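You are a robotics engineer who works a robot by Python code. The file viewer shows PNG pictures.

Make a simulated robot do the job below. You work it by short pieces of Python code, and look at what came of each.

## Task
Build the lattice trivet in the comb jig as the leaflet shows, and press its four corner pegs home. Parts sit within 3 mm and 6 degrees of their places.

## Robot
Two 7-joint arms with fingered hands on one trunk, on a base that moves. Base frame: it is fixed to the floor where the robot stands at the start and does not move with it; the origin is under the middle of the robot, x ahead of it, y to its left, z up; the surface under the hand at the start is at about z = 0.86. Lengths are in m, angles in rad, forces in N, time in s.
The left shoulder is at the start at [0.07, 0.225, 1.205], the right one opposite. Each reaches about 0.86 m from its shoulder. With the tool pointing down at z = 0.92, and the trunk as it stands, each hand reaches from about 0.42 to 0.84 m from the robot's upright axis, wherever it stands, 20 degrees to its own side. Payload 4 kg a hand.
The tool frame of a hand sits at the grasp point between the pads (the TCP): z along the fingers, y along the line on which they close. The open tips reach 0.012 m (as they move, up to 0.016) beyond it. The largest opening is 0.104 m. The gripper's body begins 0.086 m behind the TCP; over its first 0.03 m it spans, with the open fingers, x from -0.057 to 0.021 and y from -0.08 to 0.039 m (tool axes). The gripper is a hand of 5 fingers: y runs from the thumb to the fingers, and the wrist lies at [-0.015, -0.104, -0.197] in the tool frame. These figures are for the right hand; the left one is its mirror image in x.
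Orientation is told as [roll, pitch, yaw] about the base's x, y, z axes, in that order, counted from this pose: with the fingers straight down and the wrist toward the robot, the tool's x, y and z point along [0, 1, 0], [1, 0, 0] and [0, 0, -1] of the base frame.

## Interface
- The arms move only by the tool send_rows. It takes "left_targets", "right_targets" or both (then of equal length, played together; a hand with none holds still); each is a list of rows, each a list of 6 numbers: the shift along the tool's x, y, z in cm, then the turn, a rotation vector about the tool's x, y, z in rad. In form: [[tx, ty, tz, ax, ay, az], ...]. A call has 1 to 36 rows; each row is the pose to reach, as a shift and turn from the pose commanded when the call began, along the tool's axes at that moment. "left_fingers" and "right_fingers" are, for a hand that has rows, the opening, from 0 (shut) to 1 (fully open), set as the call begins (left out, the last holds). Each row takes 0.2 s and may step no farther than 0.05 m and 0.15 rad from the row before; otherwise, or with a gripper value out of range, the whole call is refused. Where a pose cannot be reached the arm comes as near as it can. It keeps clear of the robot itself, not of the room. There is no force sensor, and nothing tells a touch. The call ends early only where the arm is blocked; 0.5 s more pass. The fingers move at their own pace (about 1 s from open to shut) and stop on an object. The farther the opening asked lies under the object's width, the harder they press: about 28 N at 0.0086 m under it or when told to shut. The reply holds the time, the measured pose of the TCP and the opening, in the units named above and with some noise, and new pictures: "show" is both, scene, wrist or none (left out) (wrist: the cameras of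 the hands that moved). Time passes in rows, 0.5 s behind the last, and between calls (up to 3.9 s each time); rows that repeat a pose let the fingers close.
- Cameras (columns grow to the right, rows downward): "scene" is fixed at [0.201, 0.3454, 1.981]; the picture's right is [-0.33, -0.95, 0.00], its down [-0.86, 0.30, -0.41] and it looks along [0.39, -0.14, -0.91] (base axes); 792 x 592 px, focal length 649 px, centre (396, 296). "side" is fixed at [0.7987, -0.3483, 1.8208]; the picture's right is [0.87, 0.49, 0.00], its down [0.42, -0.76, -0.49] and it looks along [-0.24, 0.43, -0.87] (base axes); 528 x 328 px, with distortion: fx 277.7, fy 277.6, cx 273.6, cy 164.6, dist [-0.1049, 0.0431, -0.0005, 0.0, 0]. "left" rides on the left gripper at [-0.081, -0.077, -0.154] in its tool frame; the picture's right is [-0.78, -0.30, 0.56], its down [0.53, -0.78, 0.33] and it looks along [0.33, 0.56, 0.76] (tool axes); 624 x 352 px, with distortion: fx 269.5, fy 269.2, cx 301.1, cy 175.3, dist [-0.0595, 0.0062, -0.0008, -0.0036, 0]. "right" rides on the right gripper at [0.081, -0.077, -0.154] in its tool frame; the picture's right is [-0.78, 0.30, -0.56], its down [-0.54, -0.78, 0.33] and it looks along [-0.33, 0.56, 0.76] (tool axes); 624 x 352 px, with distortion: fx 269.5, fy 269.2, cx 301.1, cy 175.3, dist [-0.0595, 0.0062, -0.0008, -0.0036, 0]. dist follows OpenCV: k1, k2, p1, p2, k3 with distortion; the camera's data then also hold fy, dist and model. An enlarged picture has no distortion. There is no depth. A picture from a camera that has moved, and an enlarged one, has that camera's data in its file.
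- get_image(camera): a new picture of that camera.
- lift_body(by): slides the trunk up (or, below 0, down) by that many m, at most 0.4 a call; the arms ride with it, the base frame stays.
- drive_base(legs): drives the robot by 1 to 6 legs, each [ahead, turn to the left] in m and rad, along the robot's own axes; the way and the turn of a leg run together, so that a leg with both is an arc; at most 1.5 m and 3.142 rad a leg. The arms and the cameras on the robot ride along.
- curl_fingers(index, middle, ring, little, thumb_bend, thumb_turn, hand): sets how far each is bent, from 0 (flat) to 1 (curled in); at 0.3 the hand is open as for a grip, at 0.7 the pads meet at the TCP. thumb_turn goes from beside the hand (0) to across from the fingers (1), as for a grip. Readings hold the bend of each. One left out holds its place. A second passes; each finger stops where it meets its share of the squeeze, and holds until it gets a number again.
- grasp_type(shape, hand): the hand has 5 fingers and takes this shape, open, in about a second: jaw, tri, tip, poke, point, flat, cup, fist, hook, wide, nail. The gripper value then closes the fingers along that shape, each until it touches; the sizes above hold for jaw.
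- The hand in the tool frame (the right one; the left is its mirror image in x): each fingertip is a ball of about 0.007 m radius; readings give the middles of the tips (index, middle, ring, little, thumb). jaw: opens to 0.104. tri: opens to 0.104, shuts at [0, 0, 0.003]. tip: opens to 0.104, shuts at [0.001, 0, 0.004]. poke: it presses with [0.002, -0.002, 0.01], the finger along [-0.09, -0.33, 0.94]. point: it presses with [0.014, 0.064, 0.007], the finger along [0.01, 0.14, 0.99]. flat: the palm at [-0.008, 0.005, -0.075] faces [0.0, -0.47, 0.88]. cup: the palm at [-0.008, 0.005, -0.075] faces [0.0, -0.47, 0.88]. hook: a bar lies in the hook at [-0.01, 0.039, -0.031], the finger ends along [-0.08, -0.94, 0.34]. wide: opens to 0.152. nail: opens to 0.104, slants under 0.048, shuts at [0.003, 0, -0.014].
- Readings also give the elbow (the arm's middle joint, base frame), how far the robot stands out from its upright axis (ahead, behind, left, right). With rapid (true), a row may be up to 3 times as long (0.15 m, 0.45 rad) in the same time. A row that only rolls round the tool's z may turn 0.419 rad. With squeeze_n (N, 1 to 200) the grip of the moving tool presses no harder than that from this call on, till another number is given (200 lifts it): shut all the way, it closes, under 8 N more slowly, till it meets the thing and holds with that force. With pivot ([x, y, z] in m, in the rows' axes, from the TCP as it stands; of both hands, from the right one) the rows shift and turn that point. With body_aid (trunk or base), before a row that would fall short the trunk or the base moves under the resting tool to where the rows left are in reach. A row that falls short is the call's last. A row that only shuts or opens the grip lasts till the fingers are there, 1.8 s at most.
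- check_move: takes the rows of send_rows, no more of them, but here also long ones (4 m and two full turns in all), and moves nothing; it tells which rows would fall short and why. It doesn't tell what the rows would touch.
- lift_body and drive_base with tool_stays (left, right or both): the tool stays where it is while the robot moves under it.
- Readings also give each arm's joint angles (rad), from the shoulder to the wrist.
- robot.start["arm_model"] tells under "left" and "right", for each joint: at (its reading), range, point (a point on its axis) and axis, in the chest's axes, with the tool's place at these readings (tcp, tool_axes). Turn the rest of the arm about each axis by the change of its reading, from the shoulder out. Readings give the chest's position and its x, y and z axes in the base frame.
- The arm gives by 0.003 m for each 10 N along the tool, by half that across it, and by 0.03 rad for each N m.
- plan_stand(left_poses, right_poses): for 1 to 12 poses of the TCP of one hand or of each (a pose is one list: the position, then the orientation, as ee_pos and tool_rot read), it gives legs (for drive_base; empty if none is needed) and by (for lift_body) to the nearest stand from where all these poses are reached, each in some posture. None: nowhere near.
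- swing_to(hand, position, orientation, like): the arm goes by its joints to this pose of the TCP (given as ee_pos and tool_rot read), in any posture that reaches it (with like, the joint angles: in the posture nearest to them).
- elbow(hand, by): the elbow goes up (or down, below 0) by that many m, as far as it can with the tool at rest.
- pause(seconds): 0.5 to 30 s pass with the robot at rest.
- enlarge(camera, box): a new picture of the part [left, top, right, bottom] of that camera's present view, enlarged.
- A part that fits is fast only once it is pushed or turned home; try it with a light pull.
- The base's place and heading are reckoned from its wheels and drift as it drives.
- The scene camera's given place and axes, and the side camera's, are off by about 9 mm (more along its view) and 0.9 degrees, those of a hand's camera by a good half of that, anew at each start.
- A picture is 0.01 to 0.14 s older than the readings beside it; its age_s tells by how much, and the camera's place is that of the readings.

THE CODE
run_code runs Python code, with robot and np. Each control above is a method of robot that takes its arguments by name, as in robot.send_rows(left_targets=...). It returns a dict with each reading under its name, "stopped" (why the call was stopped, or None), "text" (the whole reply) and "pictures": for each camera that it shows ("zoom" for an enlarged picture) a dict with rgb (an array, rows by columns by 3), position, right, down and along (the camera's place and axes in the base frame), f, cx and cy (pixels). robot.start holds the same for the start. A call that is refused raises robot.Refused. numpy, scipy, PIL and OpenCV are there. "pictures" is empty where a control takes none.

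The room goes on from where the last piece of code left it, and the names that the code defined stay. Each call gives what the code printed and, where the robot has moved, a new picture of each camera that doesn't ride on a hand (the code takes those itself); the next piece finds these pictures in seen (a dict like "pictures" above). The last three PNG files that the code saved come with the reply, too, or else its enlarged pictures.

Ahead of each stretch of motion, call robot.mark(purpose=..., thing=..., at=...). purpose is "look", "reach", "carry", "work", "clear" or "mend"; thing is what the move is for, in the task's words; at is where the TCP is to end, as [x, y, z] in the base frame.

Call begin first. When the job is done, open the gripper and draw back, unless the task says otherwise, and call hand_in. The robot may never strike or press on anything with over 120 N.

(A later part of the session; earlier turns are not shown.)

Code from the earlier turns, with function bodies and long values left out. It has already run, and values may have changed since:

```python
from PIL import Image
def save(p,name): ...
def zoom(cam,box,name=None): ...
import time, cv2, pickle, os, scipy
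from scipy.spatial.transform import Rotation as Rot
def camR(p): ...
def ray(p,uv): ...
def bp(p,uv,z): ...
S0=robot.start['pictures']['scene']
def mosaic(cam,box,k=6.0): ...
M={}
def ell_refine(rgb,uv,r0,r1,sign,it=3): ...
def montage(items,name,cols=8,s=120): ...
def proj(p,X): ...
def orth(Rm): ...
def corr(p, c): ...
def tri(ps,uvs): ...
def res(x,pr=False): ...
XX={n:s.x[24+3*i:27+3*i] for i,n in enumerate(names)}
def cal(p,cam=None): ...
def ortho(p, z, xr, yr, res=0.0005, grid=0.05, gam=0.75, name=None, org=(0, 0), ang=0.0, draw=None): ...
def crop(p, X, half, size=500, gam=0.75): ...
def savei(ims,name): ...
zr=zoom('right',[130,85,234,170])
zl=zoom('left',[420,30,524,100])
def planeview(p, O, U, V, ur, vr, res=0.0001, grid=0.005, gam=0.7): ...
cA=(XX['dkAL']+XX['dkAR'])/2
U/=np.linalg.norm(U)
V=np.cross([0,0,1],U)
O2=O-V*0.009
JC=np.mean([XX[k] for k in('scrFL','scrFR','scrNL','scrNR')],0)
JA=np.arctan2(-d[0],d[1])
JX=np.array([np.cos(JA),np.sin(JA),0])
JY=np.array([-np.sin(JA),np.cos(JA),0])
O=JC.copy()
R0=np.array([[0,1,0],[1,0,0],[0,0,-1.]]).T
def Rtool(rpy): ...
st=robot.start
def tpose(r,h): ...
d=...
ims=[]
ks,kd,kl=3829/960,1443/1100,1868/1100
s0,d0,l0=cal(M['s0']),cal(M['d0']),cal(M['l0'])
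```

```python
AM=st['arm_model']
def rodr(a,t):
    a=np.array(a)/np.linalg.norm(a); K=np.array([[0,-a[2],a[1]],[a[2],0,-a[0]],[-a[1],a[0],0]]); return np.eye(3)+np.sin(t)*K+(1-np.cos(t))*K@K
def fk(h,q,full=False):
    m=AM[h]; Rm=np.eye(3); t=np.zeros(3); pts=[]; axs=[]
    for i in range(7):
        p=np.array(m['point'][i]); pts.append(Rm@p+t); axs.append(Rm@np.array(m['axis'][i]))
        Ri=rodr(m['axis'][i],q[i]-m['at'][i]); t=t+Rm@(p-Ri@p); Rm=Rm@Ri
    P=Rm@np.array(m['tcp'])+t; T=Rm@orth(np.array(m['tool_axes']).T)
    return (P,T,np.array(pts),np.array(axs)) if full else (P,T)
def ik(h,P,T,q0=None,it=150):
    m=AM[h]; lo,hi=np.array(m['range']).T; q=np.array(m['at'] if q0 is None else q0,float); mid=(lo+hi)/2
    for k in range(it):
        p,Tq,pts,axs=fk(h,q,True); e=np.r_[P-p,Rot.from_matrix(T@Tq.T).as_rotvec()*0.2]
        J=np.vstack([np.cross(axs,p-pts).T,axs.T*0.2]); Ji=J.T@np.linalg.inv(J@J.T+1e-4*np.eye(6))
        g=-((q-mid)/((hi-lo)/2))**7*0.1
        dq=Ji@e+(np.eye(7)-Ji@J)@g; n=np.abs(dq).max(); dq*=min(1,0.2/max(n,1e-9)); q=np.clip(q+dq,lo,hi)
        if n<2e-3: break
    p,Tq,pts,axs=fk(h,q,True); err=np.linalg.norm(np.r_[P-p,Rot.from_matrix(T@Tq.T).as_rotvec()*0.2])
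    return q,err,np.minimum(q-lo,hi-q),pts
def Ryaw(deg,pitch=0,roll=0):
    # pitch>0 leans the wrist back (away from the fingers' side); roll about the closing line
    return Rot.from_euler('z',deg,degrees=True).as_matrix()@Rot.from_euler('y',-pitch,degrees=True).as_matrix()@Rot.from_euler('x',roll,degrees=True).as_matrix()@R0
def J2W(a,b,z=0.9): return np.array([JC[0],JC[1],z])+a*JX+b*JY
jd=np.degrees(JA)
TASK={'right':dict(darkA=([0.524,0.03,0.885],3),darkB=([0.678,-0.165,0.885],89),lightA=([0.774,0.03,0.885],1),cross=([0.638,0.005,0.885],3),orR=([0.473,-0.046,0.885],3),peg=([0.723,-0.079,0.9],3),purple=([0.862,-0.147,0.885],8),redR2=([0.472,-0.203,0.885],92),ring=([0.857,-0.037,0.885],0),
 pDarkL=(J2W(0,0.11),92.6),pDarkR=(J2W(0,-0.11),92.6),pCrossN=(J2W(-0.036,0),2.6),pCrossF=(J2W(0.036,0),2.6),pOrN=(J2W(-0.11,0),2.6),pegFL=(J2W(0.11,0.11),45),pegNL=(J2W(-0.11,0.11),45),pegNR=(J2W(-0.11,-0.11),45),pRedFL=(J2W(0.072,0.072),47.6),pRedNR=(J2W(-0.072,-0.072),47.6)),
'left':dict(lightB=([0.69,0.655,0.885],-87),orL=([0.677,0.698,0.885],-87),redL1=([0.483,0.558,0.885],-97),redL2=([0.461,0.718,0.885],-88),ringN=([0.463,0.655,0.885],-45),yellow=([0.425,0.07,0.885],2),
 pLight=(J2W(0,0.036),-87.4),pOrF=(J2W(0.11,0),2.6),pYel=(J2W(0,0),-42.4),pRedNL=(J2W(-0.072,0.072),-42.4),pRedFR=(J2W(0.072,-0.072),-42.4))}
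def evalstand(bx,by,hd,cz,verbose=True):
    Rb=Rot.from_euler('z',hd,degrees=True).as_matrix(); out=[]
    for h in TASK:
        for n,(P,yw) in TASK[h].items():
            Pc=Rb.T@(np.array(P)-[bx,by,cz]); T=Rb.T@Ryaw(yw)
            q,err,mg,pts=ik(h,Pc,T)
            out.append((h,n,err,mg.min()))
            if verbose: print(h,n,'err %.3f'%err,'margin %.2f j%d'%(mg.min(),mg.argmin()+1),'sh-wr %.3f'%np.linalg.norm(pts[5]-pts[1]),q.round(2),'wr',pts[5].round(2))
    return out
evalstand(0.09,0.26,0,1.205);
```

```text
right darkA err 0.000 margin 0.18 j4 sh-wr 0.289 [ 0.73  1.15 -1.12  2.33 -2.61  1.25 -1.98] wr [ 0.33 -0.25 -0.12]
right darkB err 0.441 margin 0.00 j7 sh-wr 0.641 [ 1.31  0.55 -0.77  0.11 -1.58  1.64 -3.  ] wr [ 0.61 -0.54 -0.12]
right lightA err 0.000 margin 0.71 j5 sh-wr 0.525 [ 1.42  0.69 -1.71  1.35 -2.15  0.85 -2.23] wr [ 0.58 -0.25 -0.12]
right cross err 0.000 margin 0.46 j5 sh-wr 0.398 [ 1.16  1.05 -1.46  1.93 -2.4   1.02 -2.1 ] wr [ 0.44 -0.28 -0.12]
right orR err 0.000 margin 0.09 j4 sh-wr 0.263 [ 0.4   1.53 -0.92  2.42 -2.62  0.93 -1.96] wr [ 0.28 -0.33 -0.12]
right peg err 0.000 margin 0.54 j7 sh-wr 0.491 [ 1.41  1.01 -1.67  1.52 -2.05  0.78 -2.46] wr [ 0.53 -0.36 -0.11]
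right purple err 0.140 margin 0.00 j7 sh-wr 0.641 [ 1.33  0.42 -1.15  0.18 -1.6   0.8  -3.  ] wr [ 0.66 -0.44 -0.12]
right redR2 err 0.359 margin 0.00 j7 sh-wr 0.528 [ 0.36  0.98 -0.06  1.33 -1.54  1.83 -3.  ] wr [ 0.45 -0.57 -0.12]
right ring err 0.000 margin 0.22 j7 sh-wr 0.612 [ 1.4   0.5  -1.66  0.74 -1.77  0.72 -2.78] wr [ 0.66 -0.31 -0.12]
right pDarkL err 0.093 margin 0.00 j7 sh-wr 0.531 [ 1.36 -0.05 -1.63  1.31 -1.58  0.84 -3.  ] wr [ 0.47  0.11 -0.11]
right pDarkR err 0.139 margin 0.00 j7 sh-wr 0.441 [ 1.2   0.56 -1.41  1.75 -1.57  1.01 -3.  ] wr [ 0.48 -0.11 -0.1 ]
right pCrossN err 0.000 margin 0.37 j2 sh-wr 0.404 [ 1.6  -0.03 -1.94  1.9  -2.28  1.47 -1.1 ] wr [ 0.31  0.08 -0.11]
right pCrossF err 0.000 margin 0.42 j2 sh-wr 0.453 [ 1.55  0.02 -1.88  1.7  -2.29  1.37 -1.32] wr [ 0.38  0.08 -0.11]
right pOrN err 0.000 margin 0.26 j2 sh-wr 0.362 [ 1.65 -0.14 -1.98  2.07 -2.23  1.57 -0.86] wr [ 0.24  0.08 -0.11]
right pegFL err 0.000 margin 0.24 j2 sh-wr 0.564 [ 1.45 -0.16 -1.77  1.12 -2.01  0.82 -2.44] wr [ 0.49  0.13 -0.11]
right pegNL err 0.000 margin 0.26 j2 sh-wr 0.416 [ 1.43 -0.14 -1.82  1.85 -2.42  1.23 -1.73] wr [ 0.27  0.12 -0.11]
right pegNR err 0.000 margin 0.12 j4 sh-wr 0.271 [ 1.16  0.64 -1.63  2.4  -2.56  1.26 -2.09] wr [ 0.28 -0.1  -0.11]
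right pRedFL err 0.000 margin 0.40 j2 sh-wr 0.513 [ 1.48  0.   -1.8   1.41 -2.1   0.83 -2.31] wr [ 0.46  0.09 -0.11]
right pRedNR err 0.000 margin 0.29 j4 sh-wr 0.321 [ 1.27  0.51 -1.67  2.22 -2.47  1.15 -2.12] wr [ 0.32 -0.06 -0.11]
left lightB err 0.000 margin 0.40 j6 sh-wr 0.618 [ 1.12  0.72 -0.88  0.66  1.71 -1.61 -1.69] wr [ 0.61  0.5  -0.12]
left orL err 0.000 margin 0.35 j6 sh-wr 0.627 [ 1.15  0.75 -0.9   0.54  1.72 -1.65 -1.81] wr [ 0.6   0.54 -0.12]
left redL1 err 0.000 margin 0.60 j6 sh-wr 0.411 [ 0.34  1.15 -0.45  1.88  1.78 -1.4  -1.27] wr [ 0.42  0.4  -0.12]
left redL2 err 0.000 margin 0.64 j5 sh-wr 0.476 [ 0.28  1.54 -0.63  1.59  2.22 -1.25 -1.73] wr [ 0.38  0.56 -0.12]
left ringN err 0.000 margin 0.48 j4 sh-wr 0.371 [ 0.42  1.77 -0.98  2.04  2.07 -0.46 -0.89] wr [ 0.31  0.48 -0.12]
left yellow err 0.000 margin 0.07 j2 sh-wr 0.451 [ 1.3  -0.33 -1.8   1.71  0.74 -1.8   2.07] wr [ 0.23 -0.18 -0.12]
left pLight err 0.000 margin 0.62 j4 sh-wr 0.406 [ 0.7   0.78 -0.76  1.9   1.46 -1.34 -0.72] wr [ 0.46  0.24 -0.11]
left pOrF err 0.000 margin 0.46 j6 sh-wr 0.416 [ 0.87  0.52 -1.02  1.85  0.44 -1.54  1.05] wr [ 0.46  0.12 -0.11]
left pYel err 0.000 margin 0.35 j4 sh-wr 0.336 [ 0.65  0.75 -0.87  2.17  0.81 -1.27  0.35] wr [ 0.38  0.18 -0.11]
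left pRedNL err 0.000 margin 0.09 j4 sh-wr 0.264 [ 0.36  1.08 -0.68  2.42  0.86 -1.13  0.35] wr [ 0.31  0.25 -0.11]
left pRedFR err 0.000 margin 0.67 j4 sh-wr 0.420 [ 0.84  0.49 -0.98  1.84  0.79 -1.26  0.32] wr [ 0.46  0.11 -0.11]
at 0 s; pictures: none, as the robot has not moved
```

```python
QN={'left':np.array([0.9,0.7,-0.9,1.8,0.9,-1.4,0.3]),'right':np.array([0.9,0.7,-0.9,1.8,0.9,-1.4,0.3])}
def evalstand(bx,by,hd,cz,verbose=True,thr=9):
    Rb=Rot.from_euler('z',hd,degrees=True).as_matrix(); out=[]
    for h in TASK:
        for n,v in TASK[h].items():
            P,yw=v[:2]; Pc=Rb.T@(np.array(P)-[bx,by,cz]); T=Rb.T@Ryaw(yw,*v[2:])
            q,err,mg,pts=ik(h,Pc,T,QN[h]); sw=np.linalg.norm(pts[5]-pts[1])
            out.append((h,n,err,mg.min()))
            if verbose and (mg.min()<thr or sw>0.6): print(h,n,'err %.3f'%err,'margin %.2f j%d'%(mg.min(),mg.argmin()+1),'sh-wr %.3f'%sw,q.round(2),'wr',pts[5].round(2))
    return out
print(fk('right',QN['right'])[0],fk('left',QN['left'])[0])
TASK['right']['purple']=([0.862,-0.147,0.885],8,15); TASK['right']['darkB']=([0.66,-0.165,0.885],89)
evalstand(0.09,0.24,0,1.205);
print(); evalstand(0.12,0.24,0,1.26,thr=0.2);
```

```text
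[ 0.5549 -0.171  -0.2871] [ 0.5551  0.1711 -0.2872]
right darkA err 0.000 margin 0.18 j4 sh-wr 0.288 [ 0.49  1.   -0.84  2.34  0.48 -1.39  1.04] wr [ 0.33 -0.23 -0.12]
right darkB err 0.000 margin 0.42 j6 sh-wr 0.600 [ 1.05  0.84 -0.91  0.85  1.79 -1.59 -1.66] wr [ 0.58 -0.51 -0.12]
right lightA err 0.000 margin 0.81 j6 sh-wr 0.525 [ 0.93  0.53 -0.86  1.35  0.61 -1.2   0.58] wr [ 0.58 -0.23 -0.12]
right cross err 0.000 margin 0.58 j4 sh-wr 0.396 [ 0.67  0.86 -0.81  1.94  0.61 -1.28  0.78] wr [ 0.44 -0.26 -0.12]
right orR err 0.000 margin 0.07 j4 sh-wr 0.256 [ 0.24  1.43 -0.73  2.45  0.51 -1.05  1.15] wr [ 0.28 -0.31 -0.12]
right peg err 0.000 margin 0.86 j6 sh-wr 0.486 [ 0.81  0.84 -0.75  1.55  0.81 -1.14  0.45] wr [ 0.53 -0.34 -0.11]
right purple err 0.000 margin 0.73 j4 sh-wr 0.609 [ 1.    0.59 -0.7   0.76  1.1  -0.67 -0.28] wr [ 0.62 -0.42 -0.16]
right redR2 err 0.000 margin 0.68 j6 sh-wr 0.478 [ 0.4   1.47 -0.68  1.59  2.14 -1.32 -1.7 ] wr [ 0.4  -0.55 -0.12]
right ring err 0.000 margin 0.73 j4 sh-wr 0.609 [ 1.12  0.39 -0.83  0.76  0.75 -0.98  0.23] wr [ 0.66 -0.29 -0.12]
right pDarkL err 0.000 margin 0.26 j2 sh-wr 0.542 [ 1.08 -0.14 -1.27  1.25  1.22 -1.13 -0.38] wr [ 0.47  0.13 -0.11]
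right pDarkR err 0.000 margin 0.73 j6 sh-wr 0.441 [ 0.91  0.44 -1.05  1.75  1.34 -1.28 -0.55] wr [ 0.48 -0.09 -0.11]
right pCrossN err 0.000 margin 0.36 j6 sh-wr 0.419 [ 1.37 -0.02 -1.75  1.84  0.71 -1.65  1.86] wr [ 0.31  0.1  -0.11]
right pCrossF err 0.000 margin 0.41 j6 sh-wr 0.467 [ 1.23  0.01 -1.56  1.64  0.58 -1.6   1.55] wr [ 0.38  0.1  -0.11]
right pOrN err 0.000 margin 0.28 j2 sh-wr 0.379 [ 1.46 -0.12 -1.86  2.    0.81 -1.72  2.14] wr [ 0.24  0.1  -0.11]
right pegFL err 0.000 margin 0.17 j2 sh-wr 0.577 [ 1.18 -0.23 -1.35  1.03  0.8  -1.04  0.48] wr [ 0.49  0.15 -0.11]
right pegNL err 0.000 margin 0.25 j2 sh-wr 0.433 [ 0.99 -0.16 -1.5   1.78  0.47 -1.49  1.01] wr [ 0.27  0.14 -0.11]
right pegNR err 0.000 margin 0.15 j4 sh-wr 0.281 [ 0.69  0.49 -1.18  2.36  0.49 -1.51  0.7 ] wr [ 0.28 -0.08 -0.11]
right pRedFL err 0.000 margin 0.32 j2 sh-wr 0.526 [ 1.03 -0.09 -1.23  1.34  0.67 -1.2   0.46] wr [ 0.46  0.11 -0.11]
right pRedNR err 0.000 margin 0.33 j4 sh-wr 0.332 [ 0.76  0.37 -1.17  2.18  0.55 -1.47  0.62] wr [ 0.32 -0.04 -0.11]
left lightB err 0.000 margin 0.37 j6 sh-wr 0.627 [ 1.16  0.7  -0.88  0.54  1.69 -1.64 -1.77] wr [ 0.61  0.52 -0.12]
left orL err 0.000 margin 0.30 j4 sh-wr 0.638 [ 1.21  0.68 -0.84  0.34  1.62 -1.7  -1.93] wr [ 0.6   0.56 -0.12]
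left redL1 err 0.000 margin 0.67 j4 sh-wr 0.420 [ 0.53  1.29 -0.73  1.84  1.92 -1.28 -1.37] wr [ 0.42  0.42 -0.12]
left redL2 err 0.000 margin 0.63 j5 sh-wr 0.491 [ 0.36  1.54 -0.71  1.52  2.23 -1.29 -1.78] wr [ 0.38  0.58 -0.12]
left ringN err 0.000 margin 0.53 j4 sh-wr 0.385 [ 0.62  1.76 -1.16  1.98  2.12 -0.52 -0.98] wr [ 0.31  0.5  -0.12]
left yellow err 0.000 margin 0.12 j2 sh-wr 0.433 [ 1.34 -0.28 -1.83  1.78  0.77 -1.79  2.12] wr [ 0.23 -0.16 -0.12]
left pLight err 0.000 margin 0.62 j4 sh-wr 0.407 [ 0.77  0.88 -0.87  1.89  1.56 -1.25 -0.76] wr [ 0.46  0.26 -0.11]
left pOrF err 0.000 margin 0.47 j6 sh-wr 0.411 [ 0.81  0.55 -0.94  1.87  0.43 -1.54  0.99] wr [ 0.46  0.14 -0.11]
left pYel err 0.000 margin 0.34 j4 sh-wr 0.334 [ 0.67  0.84 -0.89  2.17  0.86 -1.21  0.34] wr [ 0.38  0.2  -0.11]
left pRedNL err 0.000 margin 0.10 j4 sh-wr 0.267 [ 0.44  1.22 -0.79  2.41  0.91 -0.99  0.36] wr [ 0.31  0.27 -0.11]
left pRedFR err 0.000 margin 0.65 j4 sh-wr 0.415 [ 0.83  0.55 -0.97  1.86  0.82 -1.24  0.3 ] wr [ 0.46  0.13 -0.11]

right darkA err 0.000 margin 0.19 j4 sh-wr 0.291 [ 0.32  1.01 -0.89  2.32  0.28 -1.28  1.1 ] wr [ 0.3  -0.23 -0.18]
right orR err 0.000 margin 0.10 j4 sh-wr 0.266 [ 0.06  1.4  -0.8   2.41  0.23 -0.97  1.29] wr [ 0.25 -0.31 -0.18]
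right pCrossN err 0.000 margin 0.17 j6 sh-wr 0.421 [ 0.65 -0.03 -1.35  1.84  0.01 -1.84  1.32] wr [ 0.28  0.1  -0.16]
right pOrN err 0.000 margin 0.18 j2 sh-wr 0.386 [-0.01 -0.22 -1.1   1.98 -0.67 -1.74  0.78] wr [ 0.21  0.1  -0.16]
right pegFL err 0.000 margin 0.19 j2 sh-wr 0.569 [ 1.03 -0.22 -1.34  1.09  0.63 -1.03  0.52] wr [ 0.46  0.15 -0.16]
right pegNR err 0.000 margin 0.17 j4 sh-wr 0.286 [ 0.51  0.52 -1.25  2.34  0.29 -1.42  0.67] wr [ 0.25 -0.08 -0.16]
left lightB err 0.000 margin 0.45 j6 sh-wr 0.615 [ 0.97  0.76 -0.81  0.7   1.7  -1.56 -1.76] wr [ 0.58  0.52 -0.18]
left orL err 0.000 margin 0.40 j6 sh-wr 0.627 [ 1.01  0.78 -0.81  0.55  1.69 -1.61 -1.89] wr [ 0.57  0.56 -0.18]
left yellow err 0.000 margin 0.09 j2 sh-wr 0.442 [ 0.09 -0.31 -1.22  1.75 -0.65 -1.79  1.03] wr [ 0.2  -0.16 -0.18]
left pRedNL err 0.000 margin 0.11 j4 sh-wr 0.270 [ 0.28  1.23 -0.87  2.4   0.67 -0.85  0.43] wr [ 0.28  0.27 -0.16]
at 0 s; pictures: none, as the robot has not moved
```

```python
from scipy.spatial import ConvexHull
def piece(V):
    V=np.array(V,float); H=ConvexHull(V); eq=[]
    for e in H.equations:
        if not any(np.abs(e[:3]-f[:3]).max()<1e-5 and abs(e[3]-f[3])<1e-7 for f in eq): eq.append(e)
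    eq=np.array(eq); on=np.abs(V@eq[:,:3].T+eq[:,3])<1e-7; E=[]
    for i in range(len(V)):
        for j in range(i):
            f=np.where(on[i]&on[j])[0]
            if len(f)>=2: E.append((i,j,f[0],f[1]))
    return dict(V=V,eq=eq,E=np.array(E))
def inset(poly,c):
    P=np.array(poly,float); out=[]
    for i in range(len(P)):
        a,b,d=P[i-1],P[i],P[(i+1)%len(P)]; n1=np.array([-(b-a)[1],(b-a)[0]]); n2=np.array([-(d-b)[1],(d-b)[0]]); n1/=np.linalg.norm(n1); n2/=np.linalg.norm(n2)
        out.append(b+c*(n1+n2)/(1+n1@n2))
    return np.array(out)
def prism(poly,z0,z1,cb=0,ct=0):
    L=[]
    if cb: L+=[(inset(poly,cb),z0),(poly,z0+cb)]
    else: L+=[(poly,z0)]
    if ct: L+=[(poly,z1-ct),(inset(poly,ct),z1)]
    else: L+=[(poly,z1)]
    return piece([[x,y,z] for P,z in L for x,y in P])
def rect(x0,x1,y0,y1): return [(x0,y0),(x1,y0),(x1,y1),(x0,y1)]
def ngon(r,n=32): return [(r*np.cos(a),r*np.sin(a)) for a in np.arange(n)*2*np.pi/n]
D=dict(L=0.1345,wd=0.0178,wl=0.0119,H=0.024,p1=0.0359,p2=0.1103,n1=0.0126,n2=0.0184,ch=0.0012,bl=0.0415,bw=0.012,bH=0.024,rR=0.0294,rr=0.022,rH=0.024,pr=0.007,ph=0.009,sr=0.004,sl=0.02)
# part frames: long axis = local y, origin in the middle of the underside
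def mk(kind,D=D):
    H=D['H']; out=dict(kind=kind,circ=[])
    if kind in('dark','light','cross','orange'):
        w=(D['wd'] if kind in('dark','orange') else D['wl'])/2; up=kind in('dark','light'); L=D['L']
        b=[-L,-D['p2']-D['n2']/2,-D['p2']+D['n2']/2,-D['p1']-D['n1']/2,-D['p1']+D['n1']/2]; b=b+[-v for v in b[::-1]]
        P=[prism(rect(-w,w,-L,L),*((0,H/2) if up else (H/2,H)))]
        for i in range(0,10,2): P.append(prism(rect(-w,w,b[i],b[i+1]),H/2,H,0,D['ch']) if up else prism(rect(-w,w,b[i],b[i+1]),0,H/2,D['ch'],0))
        if kind in('dark','orange'): out['circ']=[(np.array([0,s*D['p2'],H/2 if up else H]),0.0042) for s in(-1,1)]
    elif kind in('red','purple','yellow'):
        w=D['bw']/2; l=D['bl']; H=D['bH']; c=D['ch']
        if kind=='red': P=[prism([(0,-l),(w,-l+w),(w,l-w),(0,l),(-w,l-w),(-w,-l+w)],0,H,c,c)]
        else:
            n=D['n1']/2; P=[prism([(0,-l),(w,-l+w),(w,-n),(-w,-n),(-w,-l+w)],0,H,c,c),prism([(w,n),(w,l-w),(0,l),(-w,l-w),(-w,n)],0,H,c,c),prism(rect(-w,w,-n-0.001,n+0.001),*((0,H/2) if kind=='purple' else (H/2,H)))]
    elif kind=='ring':
        P=[prism(ngon(D['rR']),0,D['rH'],D['ch'],D['ch'])]; out['circ']=[(np.array([0,0,D['rH']]),D['rr'])]
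    elif kind=='peg':   # origin: under the head
        P=[prism(ngon(D['pr'],20),0,D['ph'],0.001,0.001),prism(ngon(D['sr'],16),-D['sl'],0,0.001,0)]
    elif kind=='jig':   # origin: middle of the plate's top
        b=[-0.149,-D['p2']-D['n2']/2,-D['p2']+D['n2']/2,-D['p1']-D['n1']/2,-D['p1']+D['n1']/2]; b=b+[-v for v in b[::-1]]; P=[]
        for s in(-1,1):
            a0,a1=sorted([s*D['t0'],s*D['t1']]); r0,r1=sorted([s*D['t1'],s*D['t2']])
            P.append(prism(rect(r0,r1,-0.149,0.149),0,D['tH'],0,0.002))
            for i in range(0,10,2): P.append(prism(rect(a0,a1,b[i],b[i+1]),0,D['tH'],0,0.002))
    out['P']=P; return out
D.update(t0=0.122,t1=0.1353,t2=0.149,tH=0.008)
def cast(model,pose,o,dirs,shrink=0.0):
    # nearest hit distance of rays from o (world) along dirs
    Rm,t=pose; ol=Rm.T@(o-t); dl=dirs@Rm; best=np.full(len(dirs),np.inf)
    for pc in model['P']:
        n=pc['eq'][:,:3]; num=-(n@ol+pc['eq'][:,3]+shrink); den=dl@n.T
        with np.errstate(divide='ignore',invalid='ignore'): tt=num/den
        t0=np.where(den<0,tt,-np.inf).max(1); t1=np.where(den>0,tt,np.inf).min(1)
        best=np.where((t0<t1)&(t0>0)&(t0<best),t0,best)
    return best
def pixdirs(p,uv):
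    d=np.c_[(uv[:,0]-p['cx'])/p['f'],(uv[:,1]-p['cy'])/p['f'],np.ones(len(uv))]@camR(p); return d/np.linalg.norm(d,axis=1)[:,None]
def samples(model,pose,p,step=0.002,occ=(),caps=()):
    Rm,t=pose; o=np.array(p['position']); ol=Rm.T@(o-t); ids=[]; X=[]; Tn=[]
    for k,pc in enumerate(model['P']):
        fr=pc['eq'][:,:3]@ol+pc['eq'][:,3]>0
        for i,j,f0,f1 in pc['E']:
            if fr[f0]==fr[f1]: continue
            a,b=pc['V'][i],pc['V'][j]; Ln=np.linalg.norm(b-a); n=max(1,int(Ln/(step if Ln>0.03 else step/2)))
            for u in (np.arange(n)+0.5)/n: ids.append((k,i,j,u)); X.append(a+u*(b-a)); Tn.append((b-a)/Ln)
    ns=len(X)
    for k,(c,r) in enumerate(model['circ']):
        for a in np.linspace(0,2*np.pi,max(20,int(2*np.pi*r/step)),endpoint=False):
            ids.append((-1-k,0,0,a)); X.append(c+r*np.array([np.cos(a),np.sin(a),0])); Tn.append(np.array([-np.sin(a),np.cos(a),0]))
    X=np.array(X); Tn=np.array(Tn); ids=np.array(ids); W=X@Rm.T+t
    front=(W-o)@p['along']>0.03
    uv=proj(p,W); tg=proj(p,W+Tn@Rm.T*1e-4)-uv; tg/=np.linalg.norm(tg,axis=1)[:,None]+1e-12; nr=np.c_[-tg[:,1],tg[:,0]]
    dist=np.linalg.norm(W-o,axis=1); dirs=(W-o)/dist[:,None]; ppm=p['f']/((W-o)@p['along'])
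    off=(0.0004*ppm)[:,None]
    h1=np.isfinite(cast(model,pose,o,pixdirs(p,uv+nr*off))); h2=np.isfinite(cast(model,pose,o,pixdirs(p,uv-nr*off)))
    keep=(h1!=h2); nr[h1]*=-1   # normal points outward
    if len(X)>ns:
        keep[ns:]=cast(model,pose,o,dirs[ns:])>dist[ns:]-0.0006
        cs=np.array([model['circ'][int(-1-k)][0] for k in ids[ns:,0]])@Rm.T+t; sg=np.sign(((proj(p,cs)-uv[ns:])*nr[ns:]).sum(1)); nr[ns:]*=sg[:,None]
    for m2,ps2 in occ: keep&=~(cast(m2,ps2,o,dirs,-0.0003)<dist-0.001)
    for a,b,r in caps:
        u=b-a; w0=o-a; B=dirs@u; Cc=u@u+1e-12; Dd=dirs@w0; Ee=u@w0
        s=np.clip((Ee-B*Dd)/np.maximum(Cc-B*B,1e-12),0,1); Q=a+s[:,None]*u; tt=np.clip(((Q-o)*dirs).sum(1),0,dist)
        keep&=np.linalg.norm(o+dirs*tt[:,None]-Q,axis=1)>r
    h,w=p['rgb'].shape[:2]; keep&=front&(uv[:,0]>6)&(uv[:,0]<w-7)&(uv[:,1]>6)&(uv[:,1]<h-7)
    return dict(ids=ids[keep],X=X[keep],uv=uv[keep],n=nr[keep],ppm=ppm[keep])
def idpts(model,ids):
    out=np.zeros((len(ids),3))
    for k in np.unique(ids[:,0]).astype(int):
        m=ids[:,0]==k; q=ids[m]
        if k>=0: V=model['P'][k]['V']; a=V[q[:,1].astype(int)]; b=V[q[:,2].astype(int)]; out[m]=a+q[:,3:4]*(b-a)
        else: c,r=model['circ'][-1-k]; out[m]=c+r*np.c_[np.cos(q[:,3]),np.sin(q[:,3]),0*q[:,3]]
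    return out
def warm(kind,c):
    r,g,b=(c+4).T
    if kind in('dark','ring'): return (r/g>1.15)&(r/b>1.25)
    if kind=='orange': return r/g>1.25
    if kind=='red': return r/g>1.6
    if kind=='purple': return (r/g>1.2)&(b/g>1.2)
    return (r/b>1.10)&(r>45)&(r>=g*0.99)
def measure(kind,p,S,rng,minc=0.25):
    n=len(S['uv'])
    if n==0: return dict(S,m=S['uv'],ok=np.zeros(0,bool))
    s=np.linspace(-1,1,41); Rp=np.maximum(rng*S['ppm'],3.0); tg=np.c_[S['n'][:,1],-S['n'][:,0]]
    def prof(offs):
        acc=0
        for d in(-1.5,0,1.5):
            P=S['uv'][:,None,:]+offs[...,None]*S['n'][:,None,:]+d*tg[:,None,:]
            acc=acc+cv2.remap(p['rgb'],P[...,0].astype(np.float32),P[...,1].astype(np.float32),cv2.INTER_LINEAR).astype(np.float32)
        return acc/3
    offs=Rp[:,None]*s; hw=1.0
    a=np.sqrt(prof(offs-hw)+2); b=np.sqrt(prof(offs+hw)+2); dlt=a-b; lum=dlt.mean(2,keepdims=True)
    g=np.sqrt((lum[...,0])**2+6*((dlt-lum)**2).sum(2))
    ins=prof(offs-2.5); wv=warm(kind,ins.reshape(-1,3)).reshape(n,-1)
    sc=g*np.exp(-0.5*(s/0.9)**2)*wv; pk=np.zeros_like(wv); pk[:,1:-1]=(g[:,1:-1]>=g[:,:-2])&(g[:,1:-1]>=g[:,2:])
    j=np.argmax(sc*pk,1); i=np.arange(n); ok=(sc*pk)[i,j]>minc; j=np.clip(j,1,39)
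    y0,y1,y2=g[i,j-1],g[i,j],g[i,j+1]; dd=np.clip(0.5*(y0-y2)/np.minimum(y0-2*y1+y2,-1e-6),-1,1)
    o=offs[i,j]+dd*Rp*0.05
    return dict(S,m=S['uv']+o[:,None]*S['n'],ok=ok)
def pose_of(x,y,z,deg): return (Rot.from_euler('z',deg,degrees=True).as_matrix(),np.array([x,y,z],float))
def perturb(pose,d): return (Rot.from_rotvec(d[3:]).as_matrix()@pose[0],pose[1]+d[:3])
def fit(kind,pose,views,sig=(.01,.01,.01,.1,.1,.1),rngs=(0.005,0.003,0.002,0.0012,0.001),occ=(),caps=(),model=None,verbose=False):
    model=model or MOD[kind]; d=np.zeros(6); sig=np.array(sig,float)
    for rng in rngs:
        ps=perturb(pose,d); ms=[measure(kind,p,samples(model,ps,p,occ=occ,caps=caps),rng) for p in views]
        def f(x):
            Rm,t=perturb(pose,x); r=[]
            for p,m in zip(views,ms):
                k=m['ok']; r.append(((proj(p,m['X'][k]@Rm.T+t)-m['m'][k])*m['n'][k]).sum(1)/m['ppm'][k])
            return np.concatenate(r)
        c=max(rng/5,0.00025)
        for it in range(8):
            r=f(d); J=np.array([(f(d+np.eye(6)[k]*1e-5)-r)/1e-5 for k in range(6)]).T; w=1/(1+(r/c)**2)/(c*2)**2
            A=J.T@(J*w[:,None])+np.diag(1/sig**2); d=d-np.linalg.solve(A,J.T@(w*r)+d/sig**2)
    r=f(d); info=dict(n=[int(m['ok'].sum()) for m in ms],inl=float((np.abs(r)<0.0005).mean()) if len(r) else 0,med=float(np.median(np.abs(r))*1000) if len(r) else 0,sd=np.sqrt(np.diag(np.linalg.inv(A))),ms=ms)
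    return perturb(pose,d),info
def pstr(pose):
    e=Rot.from_matrix(pose[0]).as_euler('ZXY',degrees=True); return '(%.4f %.4f %.4f) yaw %.2f lengthtilt %.2f roll %.2f'%(*pose[1],*e)
def overlay(kind,pose,p,size=(600,400),pad=0.012,occ=(),caps=(),extra=(),gam=0.7,centre=None,half=None):
    model=MOD[kind]; S=samples(model,pose,p,step=0.0015,occ=occ,caps=caps)
    V=np.vstack([q['V'] for q in model['P']])@pose[0].T+pose[1]; uv=proj(p,V); ppm=p['f']/np.linalg.norm(pose[1]-p['position'])
    lo=np.maximum(uv.min(0),0)-pad*ppm; hi=np.minimum(uv.max(0),p['rgb'].shape[1::-1])+pad*ppm
    if centre is not None: c=proj(p,centre); lo=c-half*ppm; hi=c+half*ppm
    k=min(size[0]/max(hi-lo)if False else size[0]/max(hi[0]-lo[0],1),size[1]/max(hi[1]-lo[1],1)); c=(lo+hi)/2
    Mx=np.array([[k,0,size[0]/2-k*c[0]],[0,k,size[1]/2-k*c[1]]]); src=p['rgb'] if k>0.8 else cv2.GaussianBlur(p['rgb'],(0,0),0.4/k)
    im=cv2.warpAffine(src,Mx,size,flags=cv2.INTER_CUBIC); im=(255*(im/255.)**gam).astype(np.uint8)
    for pts,col in [(S['uv'],(0,255,0))]+[(samples(MOD[kk],pp,p,step=0.002)['uv'],(0,200,255)) for kk,pp in extra]:
        for u in pts@Mx[:,:2].T+Mx[:,2]:
            x,y=int(round(u[0])),int(round(u[1]))
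            if 0<=x<size[0] and 0<=y<size[1]: im[y,x]=col
    return im
KINDS=['dark','light','cross','orange','red','purple','yellow','ring','peg','jig']
MOD={k:mk(k) for k in KINDS}
ZT=0.866
PARTS=dict(darkA=('dark',pose_of(0.5243,0.0298,ZT,3.3)),darkB=('dark',pose_of(0.682,-0.166,ZT,89)),lightA=('light',pose_of(0.7715,0.030,ZT,-1)),lightB=('light',pose_of(0.706,0.6555,ZT,92.9)),
 crossF=('cross',pose_of(0.638,0.006,ZT,2.5)),crossN=('cross',pose_of(0.603,0.021,ZT,4.1)),orR=('orange',pose_of(0.4734,-0.0458,ZT,3.1)),orL=('orange',pose_of(0.677,0.698,ZT,93.4)),
 purple=('purple',pose_of(0.862,-0.150,ZT,8.5)),yellow=('yellow',pose_of(0.4255,0.069,ZT,2.5)),redR1=('red',pose_of(0.672,0.139,ZT,18)),redR2=('red',pose_of(0.474,-0.206,ZT,92.5)),redL1=('red',pose_of(0.4845,0.560,ZT,83)),redL2=('red',pose_of(0.462,0.720,ZT,93)),
 ringR1=('ring',pose_of(0.849,0.107,ZT,0)),ringR2=('ring',pose_of(0.8575,-0.0385,ZT,0)),ringLF=('ring',pose_of(0.642,0.568,ZT,0)),ringLN=('ring',pose_of(0.464,0.656,ZT,0)),
 jig=('jig',pose_of(JC[0],JC[1],0.8775,jd)))
V0=[cal(M[k]) for k in('s0','d0','l0','r0')]
t=time.time()
for n,(k,ps) in list(PARTS.items()):
    q,info=fit(k,ps,V0,sig=(.01,.01,.003,1e-4,1e-4,.1 if k!='ring' else 1e-5)); PARTS[n]=(k,q); print(n,pstr(q),info['n'],'inl %.2f med %.2f'%(info['inl'],info['med']))
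print(time.time()-t)
savei([[overlay(*PARTS[n],V0[0],(400,400)) for n in('purple','yellow','redR1')],[overlay(*PARTS[n],V0[0],(400,400)) for n in('ringR1','ringLN','redL2')]],'a.png')
savei([[overlay(*PARTS[n],V0[0],(1200,480),pad=0.005)] for n in('lightA','crossF')],'b.png')
```

```text
darkA (0.5244 0.0298 0.8656) yaw 3.31 lengthtilt -0.00 roll -0.00 [450, 319, 314, 226] inl 0.95 med 0.09
darkB (0.6833 -0.1673 0.8657) yaw 88.89 lengthtilt 0.00 roll -0.00 [448, 395, 46, 435] inl 0.92 med 0.07
lightA (0.7728 0.0291 0.8662) yaw -1.01 lengthtilt 0.00 roll 0.00 [405, 495, 425, 417] inl 0.90 med 0.14
lightB (0.7070 0.6558 0.8671) yaw 92.88 lengthtilt 0.00 roll -0.00 [394, 272, 116, 0] inl 0.84 med 0.13
crossF (0.6385 0.0056 0.8662) yaw 2.54 lengthtilt -0.00 roll -0.00 [398, 365, 400, 336] inl 0.91 med 0.11
crossN (0.6038 0.0206 0.8659) yaw 4.09 lengthtilt -0.00 roll -0.00 [330, 386, 396, 272] inl 0.93 med 0.10
orR (0.4735 -0.0459 0.8662) yaw 3.11 lengthtilt 0.00 roll -0.00 [441, 300, 200, 268] inl 0.96 med 0.16
orL (0.6772 0.6980 0.8660) yaw 93.35 lengthtilt -0.00 roll -0.00 [444, 336, 237, 0] inl 0.90 med 0.13
purple (0.8649 -0.1525 0.8648) yaw 9.64 lengthtilt 0.00 roll -0.00 [228, 235, 0, 234] inl 0.98 med 0.17
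yellow (0.4259 0.0689 0.8661) yaw 2.84 lengthtilt 0.00 roll -0.00 [231, 208, 216, 0] inl 0.89 med 0.10
redR1 (0.6740 0.1380 0.8654) yaw 16.87 lengthtilt 0.00 roll -0.00 [144, 143, 144, 88] inl 0.96 med 0.14
redR2 (0.4753 -0.2093 0.8658) yaw 92.57 lengthtilt 0.00 roll 0.00 [144, 143, 0, 69] inl 0.99 med 0.20
redL1 (0.4849 0.5610 0.8661) yaw 81.18 lengthtilt 0.00 roll -0.00 [144, 89, 83, 0] inl 0.86 med 0.13
redL2 (0.4618 0.7213 0.8656) yaw 91.72 lengthtilt 0.00 roll -0.00 [144, 147, 0, 0] inl 0.75 med 0.21
ringR1 (0.8500 0.1060 0.8654) yaw 0.00 lengthtilt -0.00 roll 0.00 [271, 264, 273, 272] inl 0.95 med 0.15
ringR2 (0.8587 -0.0394 0.8655) yaw 0.00 lengthtilt 0.00 roll 0.00 [271, 262, 219, 272] inl 0.95 med 0.16
ringLF (0.6431 0.5689 0.8653) yaw -0.00 lengthtilt -0.00 roll -0.00 [271, 270, 0, 0] inl 0.86 med 0.17
ringLN (0.4641 0.6562 0.8656) yaw 0.00 lengthtilt -0.00 roll -0.00 [271, 257, 0, 0] inl 0.85 med 0.17
jig (0.5420 0.3611 0.8782) yaw 2.58 lengthtilt 0.00 roll 0.00 [608, 929, 635, 0] inl 0.80 med 0.13
3.8312268257141113
at 0 s; pictures: a.png, b.png
```

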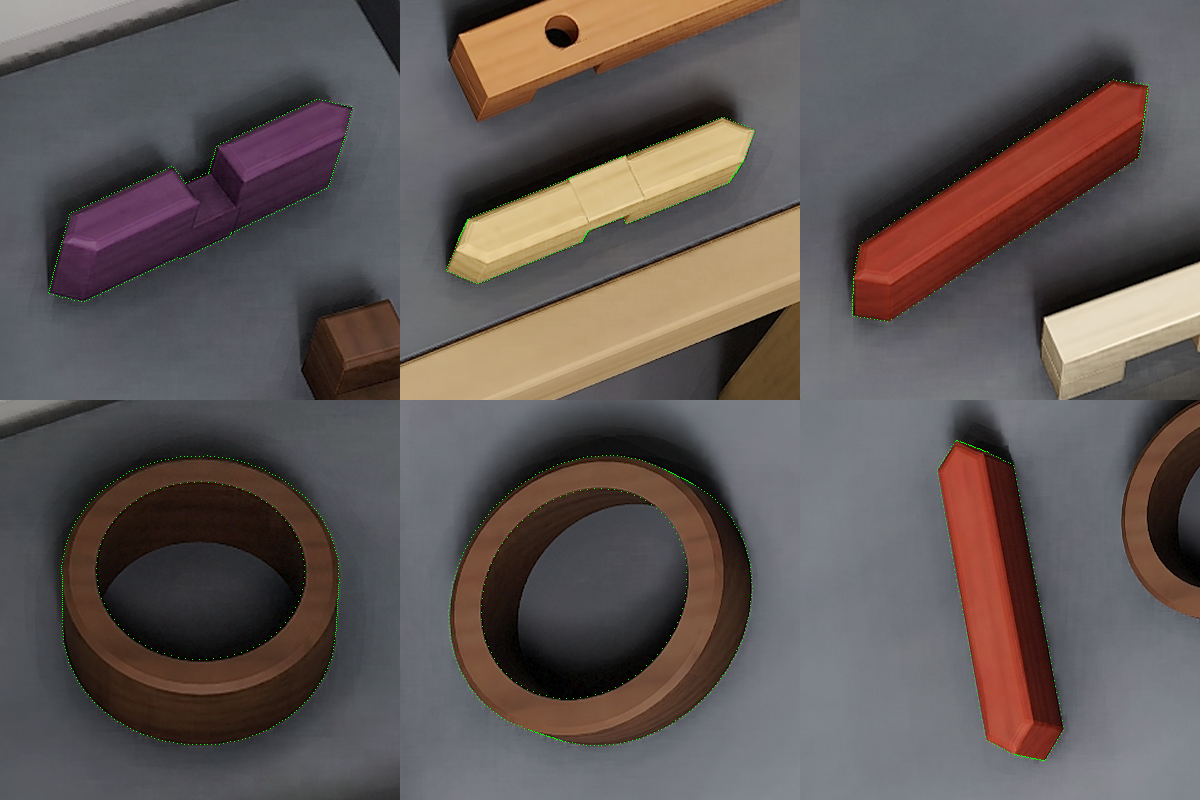

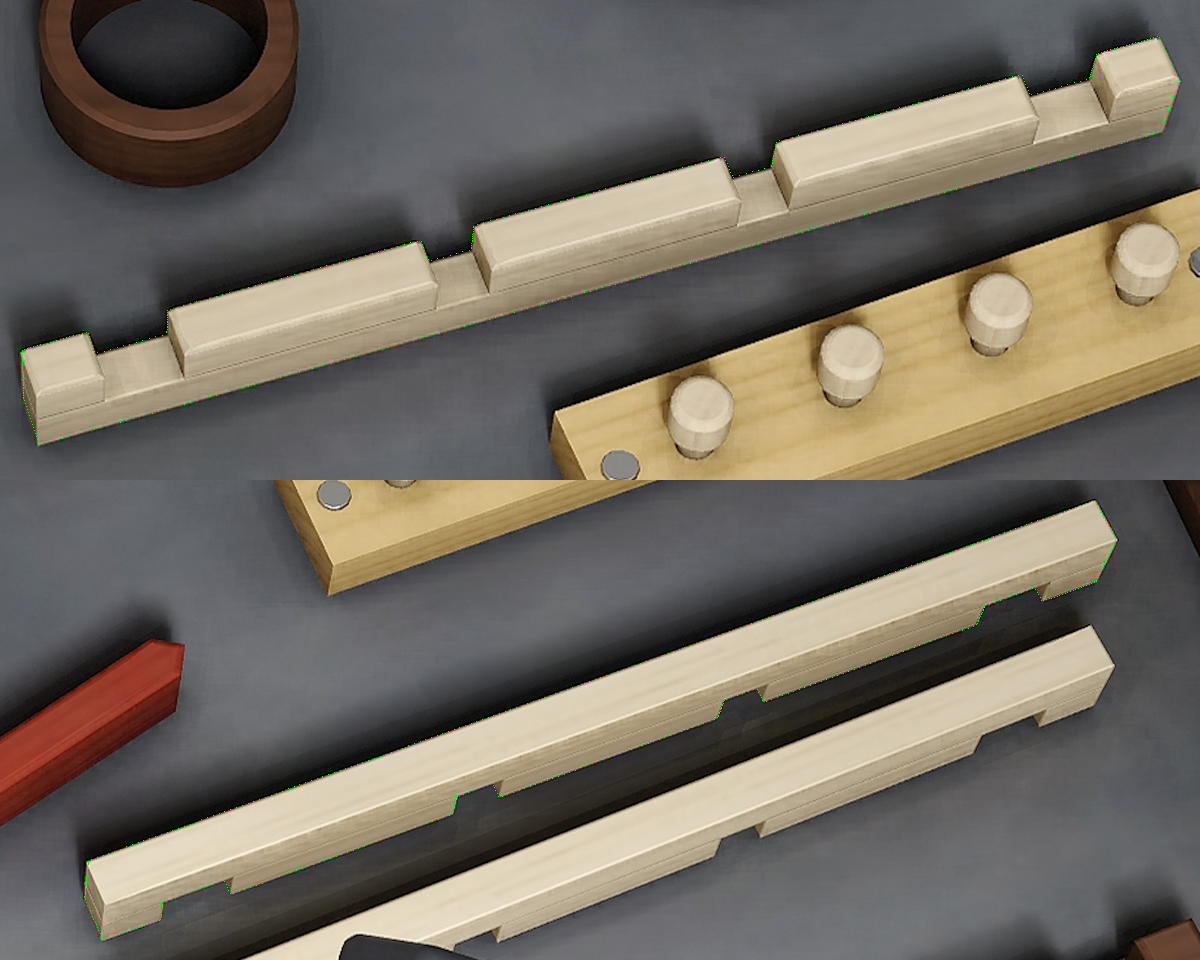

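```python
def fitdims(keys,parts,views,rngs=(0.0015,0.001,0.0008),dof=None):
    global MOD
    pn=list(parts)
    for rng in rngs:
        ms={n:[measure(PARTS[n][0],p,samples(MOD[PARTS[n][0]],PARTS[n][1],p),rng) for p in views] for n in pn}
        kinds={PARTS[n][0] for n in pn}; cache={}
        def f(x):
            key=tuple(x[:len(keys)])
            if key not in cache:
                D2=dict(D); D2.update({k:D[k]+x[i] for i,k in enumerate(keys)}); md={k:mk(k,D2) for k in kinds}
                cache[key]={n:[idpts(md[PARTS[n][0]],m['ids'][m['ok']]) for m in ms[n]] for n in pn}
            r=[]
            for i,n in enumerate(pn):
                d=x[len(keys)+4*i:len(keys)+4*i+4]; Rm,t=perturb(PARTS[n][1],np.r_[d[:3],0,0,d[3]*10])
                for p,m,X in zip(views,ms[n],cache[key][n]):
                    k=m['ok']; r.append(((proj(p,X@Rm.T+t)-m['m'][k])*m['n'][k]).sum(1)/m['ppm'][k]/0.0002)
            return np.r_[np.concatenate(r),x/0.002]
        x=np.zeros(len(keys)+4*len(pn))
        for it in range(3):
            r=f(x); J=np.array([(f(x+np.eye(len(x))[k]*2e-5)-r)/2e-5 for k in range(len(x))]).T; w=1/(1+r**2); x=x-np.linalg.solve(J.T@(J*w[:,None]),J.T@(w*r))
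        for i,k in enumerate(keys): D[k]+=x[i]
        for i,n in enumerate(pn):
            d=x[len(keys)+4*i:len(keys)+4*i+4]; PARTS[n]=(PARTS[n][0],perturb(PARTS[n][1],np.r_[d[:3],0,0,d[3]*10]))
        MOD={k:mk(k) for k in KINDS}
    print({k:round(D[k]*1000,2) for k in keys})
fitdims(['L','wd','wl','H','p1','p2','n1','n2','ch'],['darkA','darkB','lightA','crossF','crossN','orR','orL'],V0)
fitdims(['bl','bw','bH'],['purple','yellow','redR1','redR2','redL1','redL2'],V0)
fitdims(['rR','rr','rH'],['ringR1','ringR2','ringLF','ringLN'],V0)
fitdims(['t0','t1','t2','tH'],['jig'],V0)
for n,(k,q) in PARTS.items(): print(n,pstr(q))
kr=1511/1100; r0=cal(M['r0'])
tops=[tri([d0,r0],[np.array(a)*kd,np.array(b)*kr]) for a,b in zip([(537,665),(519,703),(501,742),(483,782)],[(405,285),(481,330),(552,373),(619,411)])]
print(np.array(tops))
for i,T in enumerate(tops): PARTS['peg%d'%i]=('peg',pose_of(T[0],T[1],T[2]-0.009,0))
savei([[overlay(*PARTS['peg%d'%i],v,(300,300),pad=0.002) for v in V0] for i in(0,3)],'a.png')
print('head', bp(S0,(700,535),1.5),bp(S0,(700,535),1.3),' base ring',bp(S0,(520,521),0.25))
sd=robot.start['pictures']['side']; print('bench behind',bp(sd,(190,116),0),bp(sd,(184,20),0.85),bp(sd,(112,222),0.0),bp(sd,(0,100),0.85),bp(sd,(38,128),0.0))
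zoom('side',[0,0,260,170],'b.png');
```

```text
{'L': np.float64(134.97), 'wd': np.float64(17.87), 'wl': np.float64(12.13), 'H': np.float64(23.47), 'p1': np.float64(35.73), 'p2': np.float64(110.2), 'n1': np.float64(12.58), 'n2': np.float64(18.6), 'ch': np.float64(0.96)}
{'bl': np.float64(41.46), 'bw': np.float64(11.96), 'bH': np.float64(22.6)}
{'rR': np.float64(29.28), 'rr': np.float64(22.19), 'rH': np.float64(23.19)}
{'t0': np.float64(122.0), 't1': np.float64(135.25), 't2': np.float64(148.8), 'tH': np.float64(8.34)}
darkA (0.5245 0.0297 0.8657) yaw 3.32 lengthtilt -0.00 roll -0.00
darkB (0.6835 -0.1673 0.8657) yaw 88.88 lengthtilt 0.00 roll -0.00
lightA (0.7729 0.0291 0.8661) yaw -1.01 lengthtilt 0.00 roll 0.00
lightB (0.7070 0.6558 0.8671) yaw 92.88 lengthtilt 0.00 roll -0.00
crossF (0.6386 0.0057 0.8663) yaw 2.56 lengthtilt -0.00 roll -0.00
crossN (0.6038 0.0207 0.8662) yaw 4.11 lengthtilt -0.00 roll -0.00
orR (0.4735 -0.0459 0.8666) yaw 3.13 lengthtilt 0.00 roll -0.00
orL (0.6774 0.6980 0.8664) yaw 93.36 lengthtilt -0.00 roll -0.00
purple (0.8649 -0.1525 0.8656) yaw 9.69 lengthtilt 0.00 roll -0.00
yellow (0.4259 0.0690 0.8671) yaw 2.84 lengthtilt 0.00 roll -0.00
redR1 (0.6739 0.1381 0.8664) yaw 16.90 lengthtilt 0.00 roll -0.00
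redR2 (0.4753 -0.2093 0.8665) yaw 92.64 lengthtilt 0.00 roll 0.00
redL1 (0.4849 0.5610 0.8668) yaw 81.23 lengthtilt 0.00 roll -0.00
redL2 (0.4616 0.7210 0.8671) yaw 91.74 lengthtilt 0.00 roll -0.00
ringR1 (0.8499 0.1060 0.8661) yaw 1.38 lengthtilt -0.00 roll 0.00
ringR2 (0.8587 -0.0394 0.8660) yaw 1.21 lengthtilt 0.00 roll 0.00
ringLF (0.6431 0.5688 0.8659) yaw -0.39 lengthtilt -0.00 roll -0.00
ringLN (0.4640 0.6561 0.8664) yaw 0.31 lengthtilt -0.00 roll -0.00
jig (0.5420 0.3611 0.8781) yaw 2.57 lengthtilt 0.00 roll 0.00
[[ 0.716   0.0302  0.8994]
 [ 0.7175 -0.0055  0.8994]
 [ 0.7192 -0.041   0.8986]
 [ 0.7214 -0.0765  0.8992]]
head [0.1661 0.1332 1.5   ] [0.1515 0.0449 1.3   ]  base ring [ 0.253  -0.0045  0.25  ]
bench behind [-0.545   0.6147 -0.    ] [-0.4132  0.7333  0.85  ] [-0.4586 -0.4017  0.    ] [-0.8345 -0.211   0.85  ] [-1.6566 -0.1277  0.    ]
at 0 s; pictures: a.png, b.png
```

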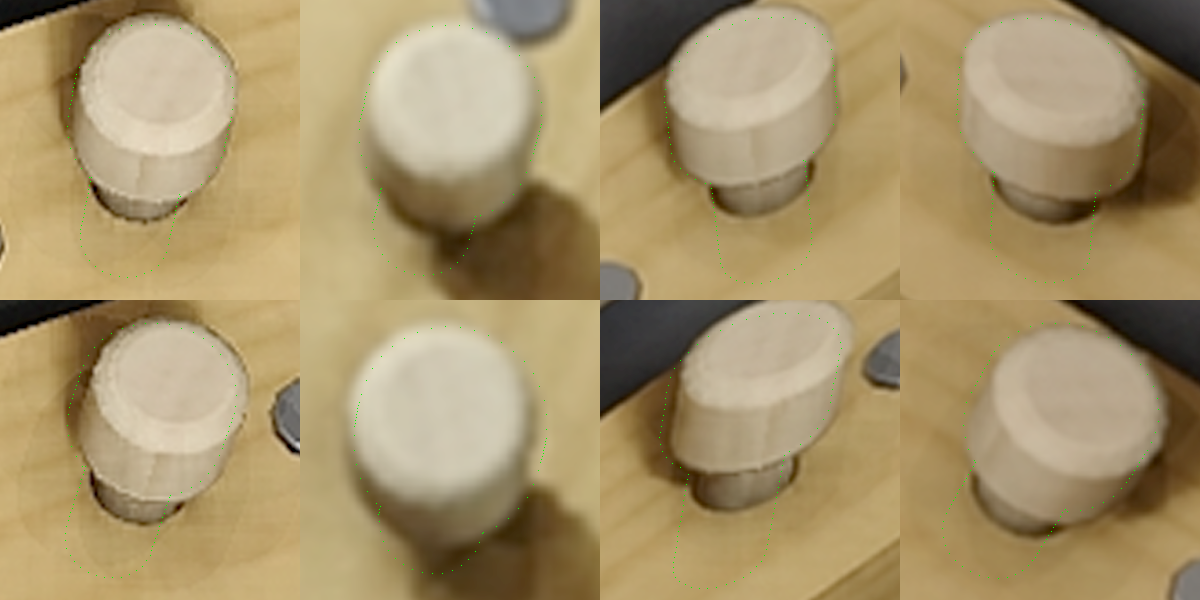

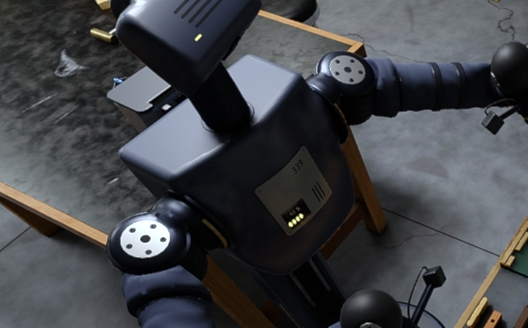

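```python
ims=[planeview(v,[JC[0],JC[1],0.866],-JY,JX,(0.15,0.62),(0.26,0.42),res=0.0005,grid=0.02,gam=0.6) for v in V0]
savei([[i] for i in ims],'a.png')
zoom('scene',[690,0,792,180],'b.png');
```

```text
at 0 s; pictures: a.png, b.png
```

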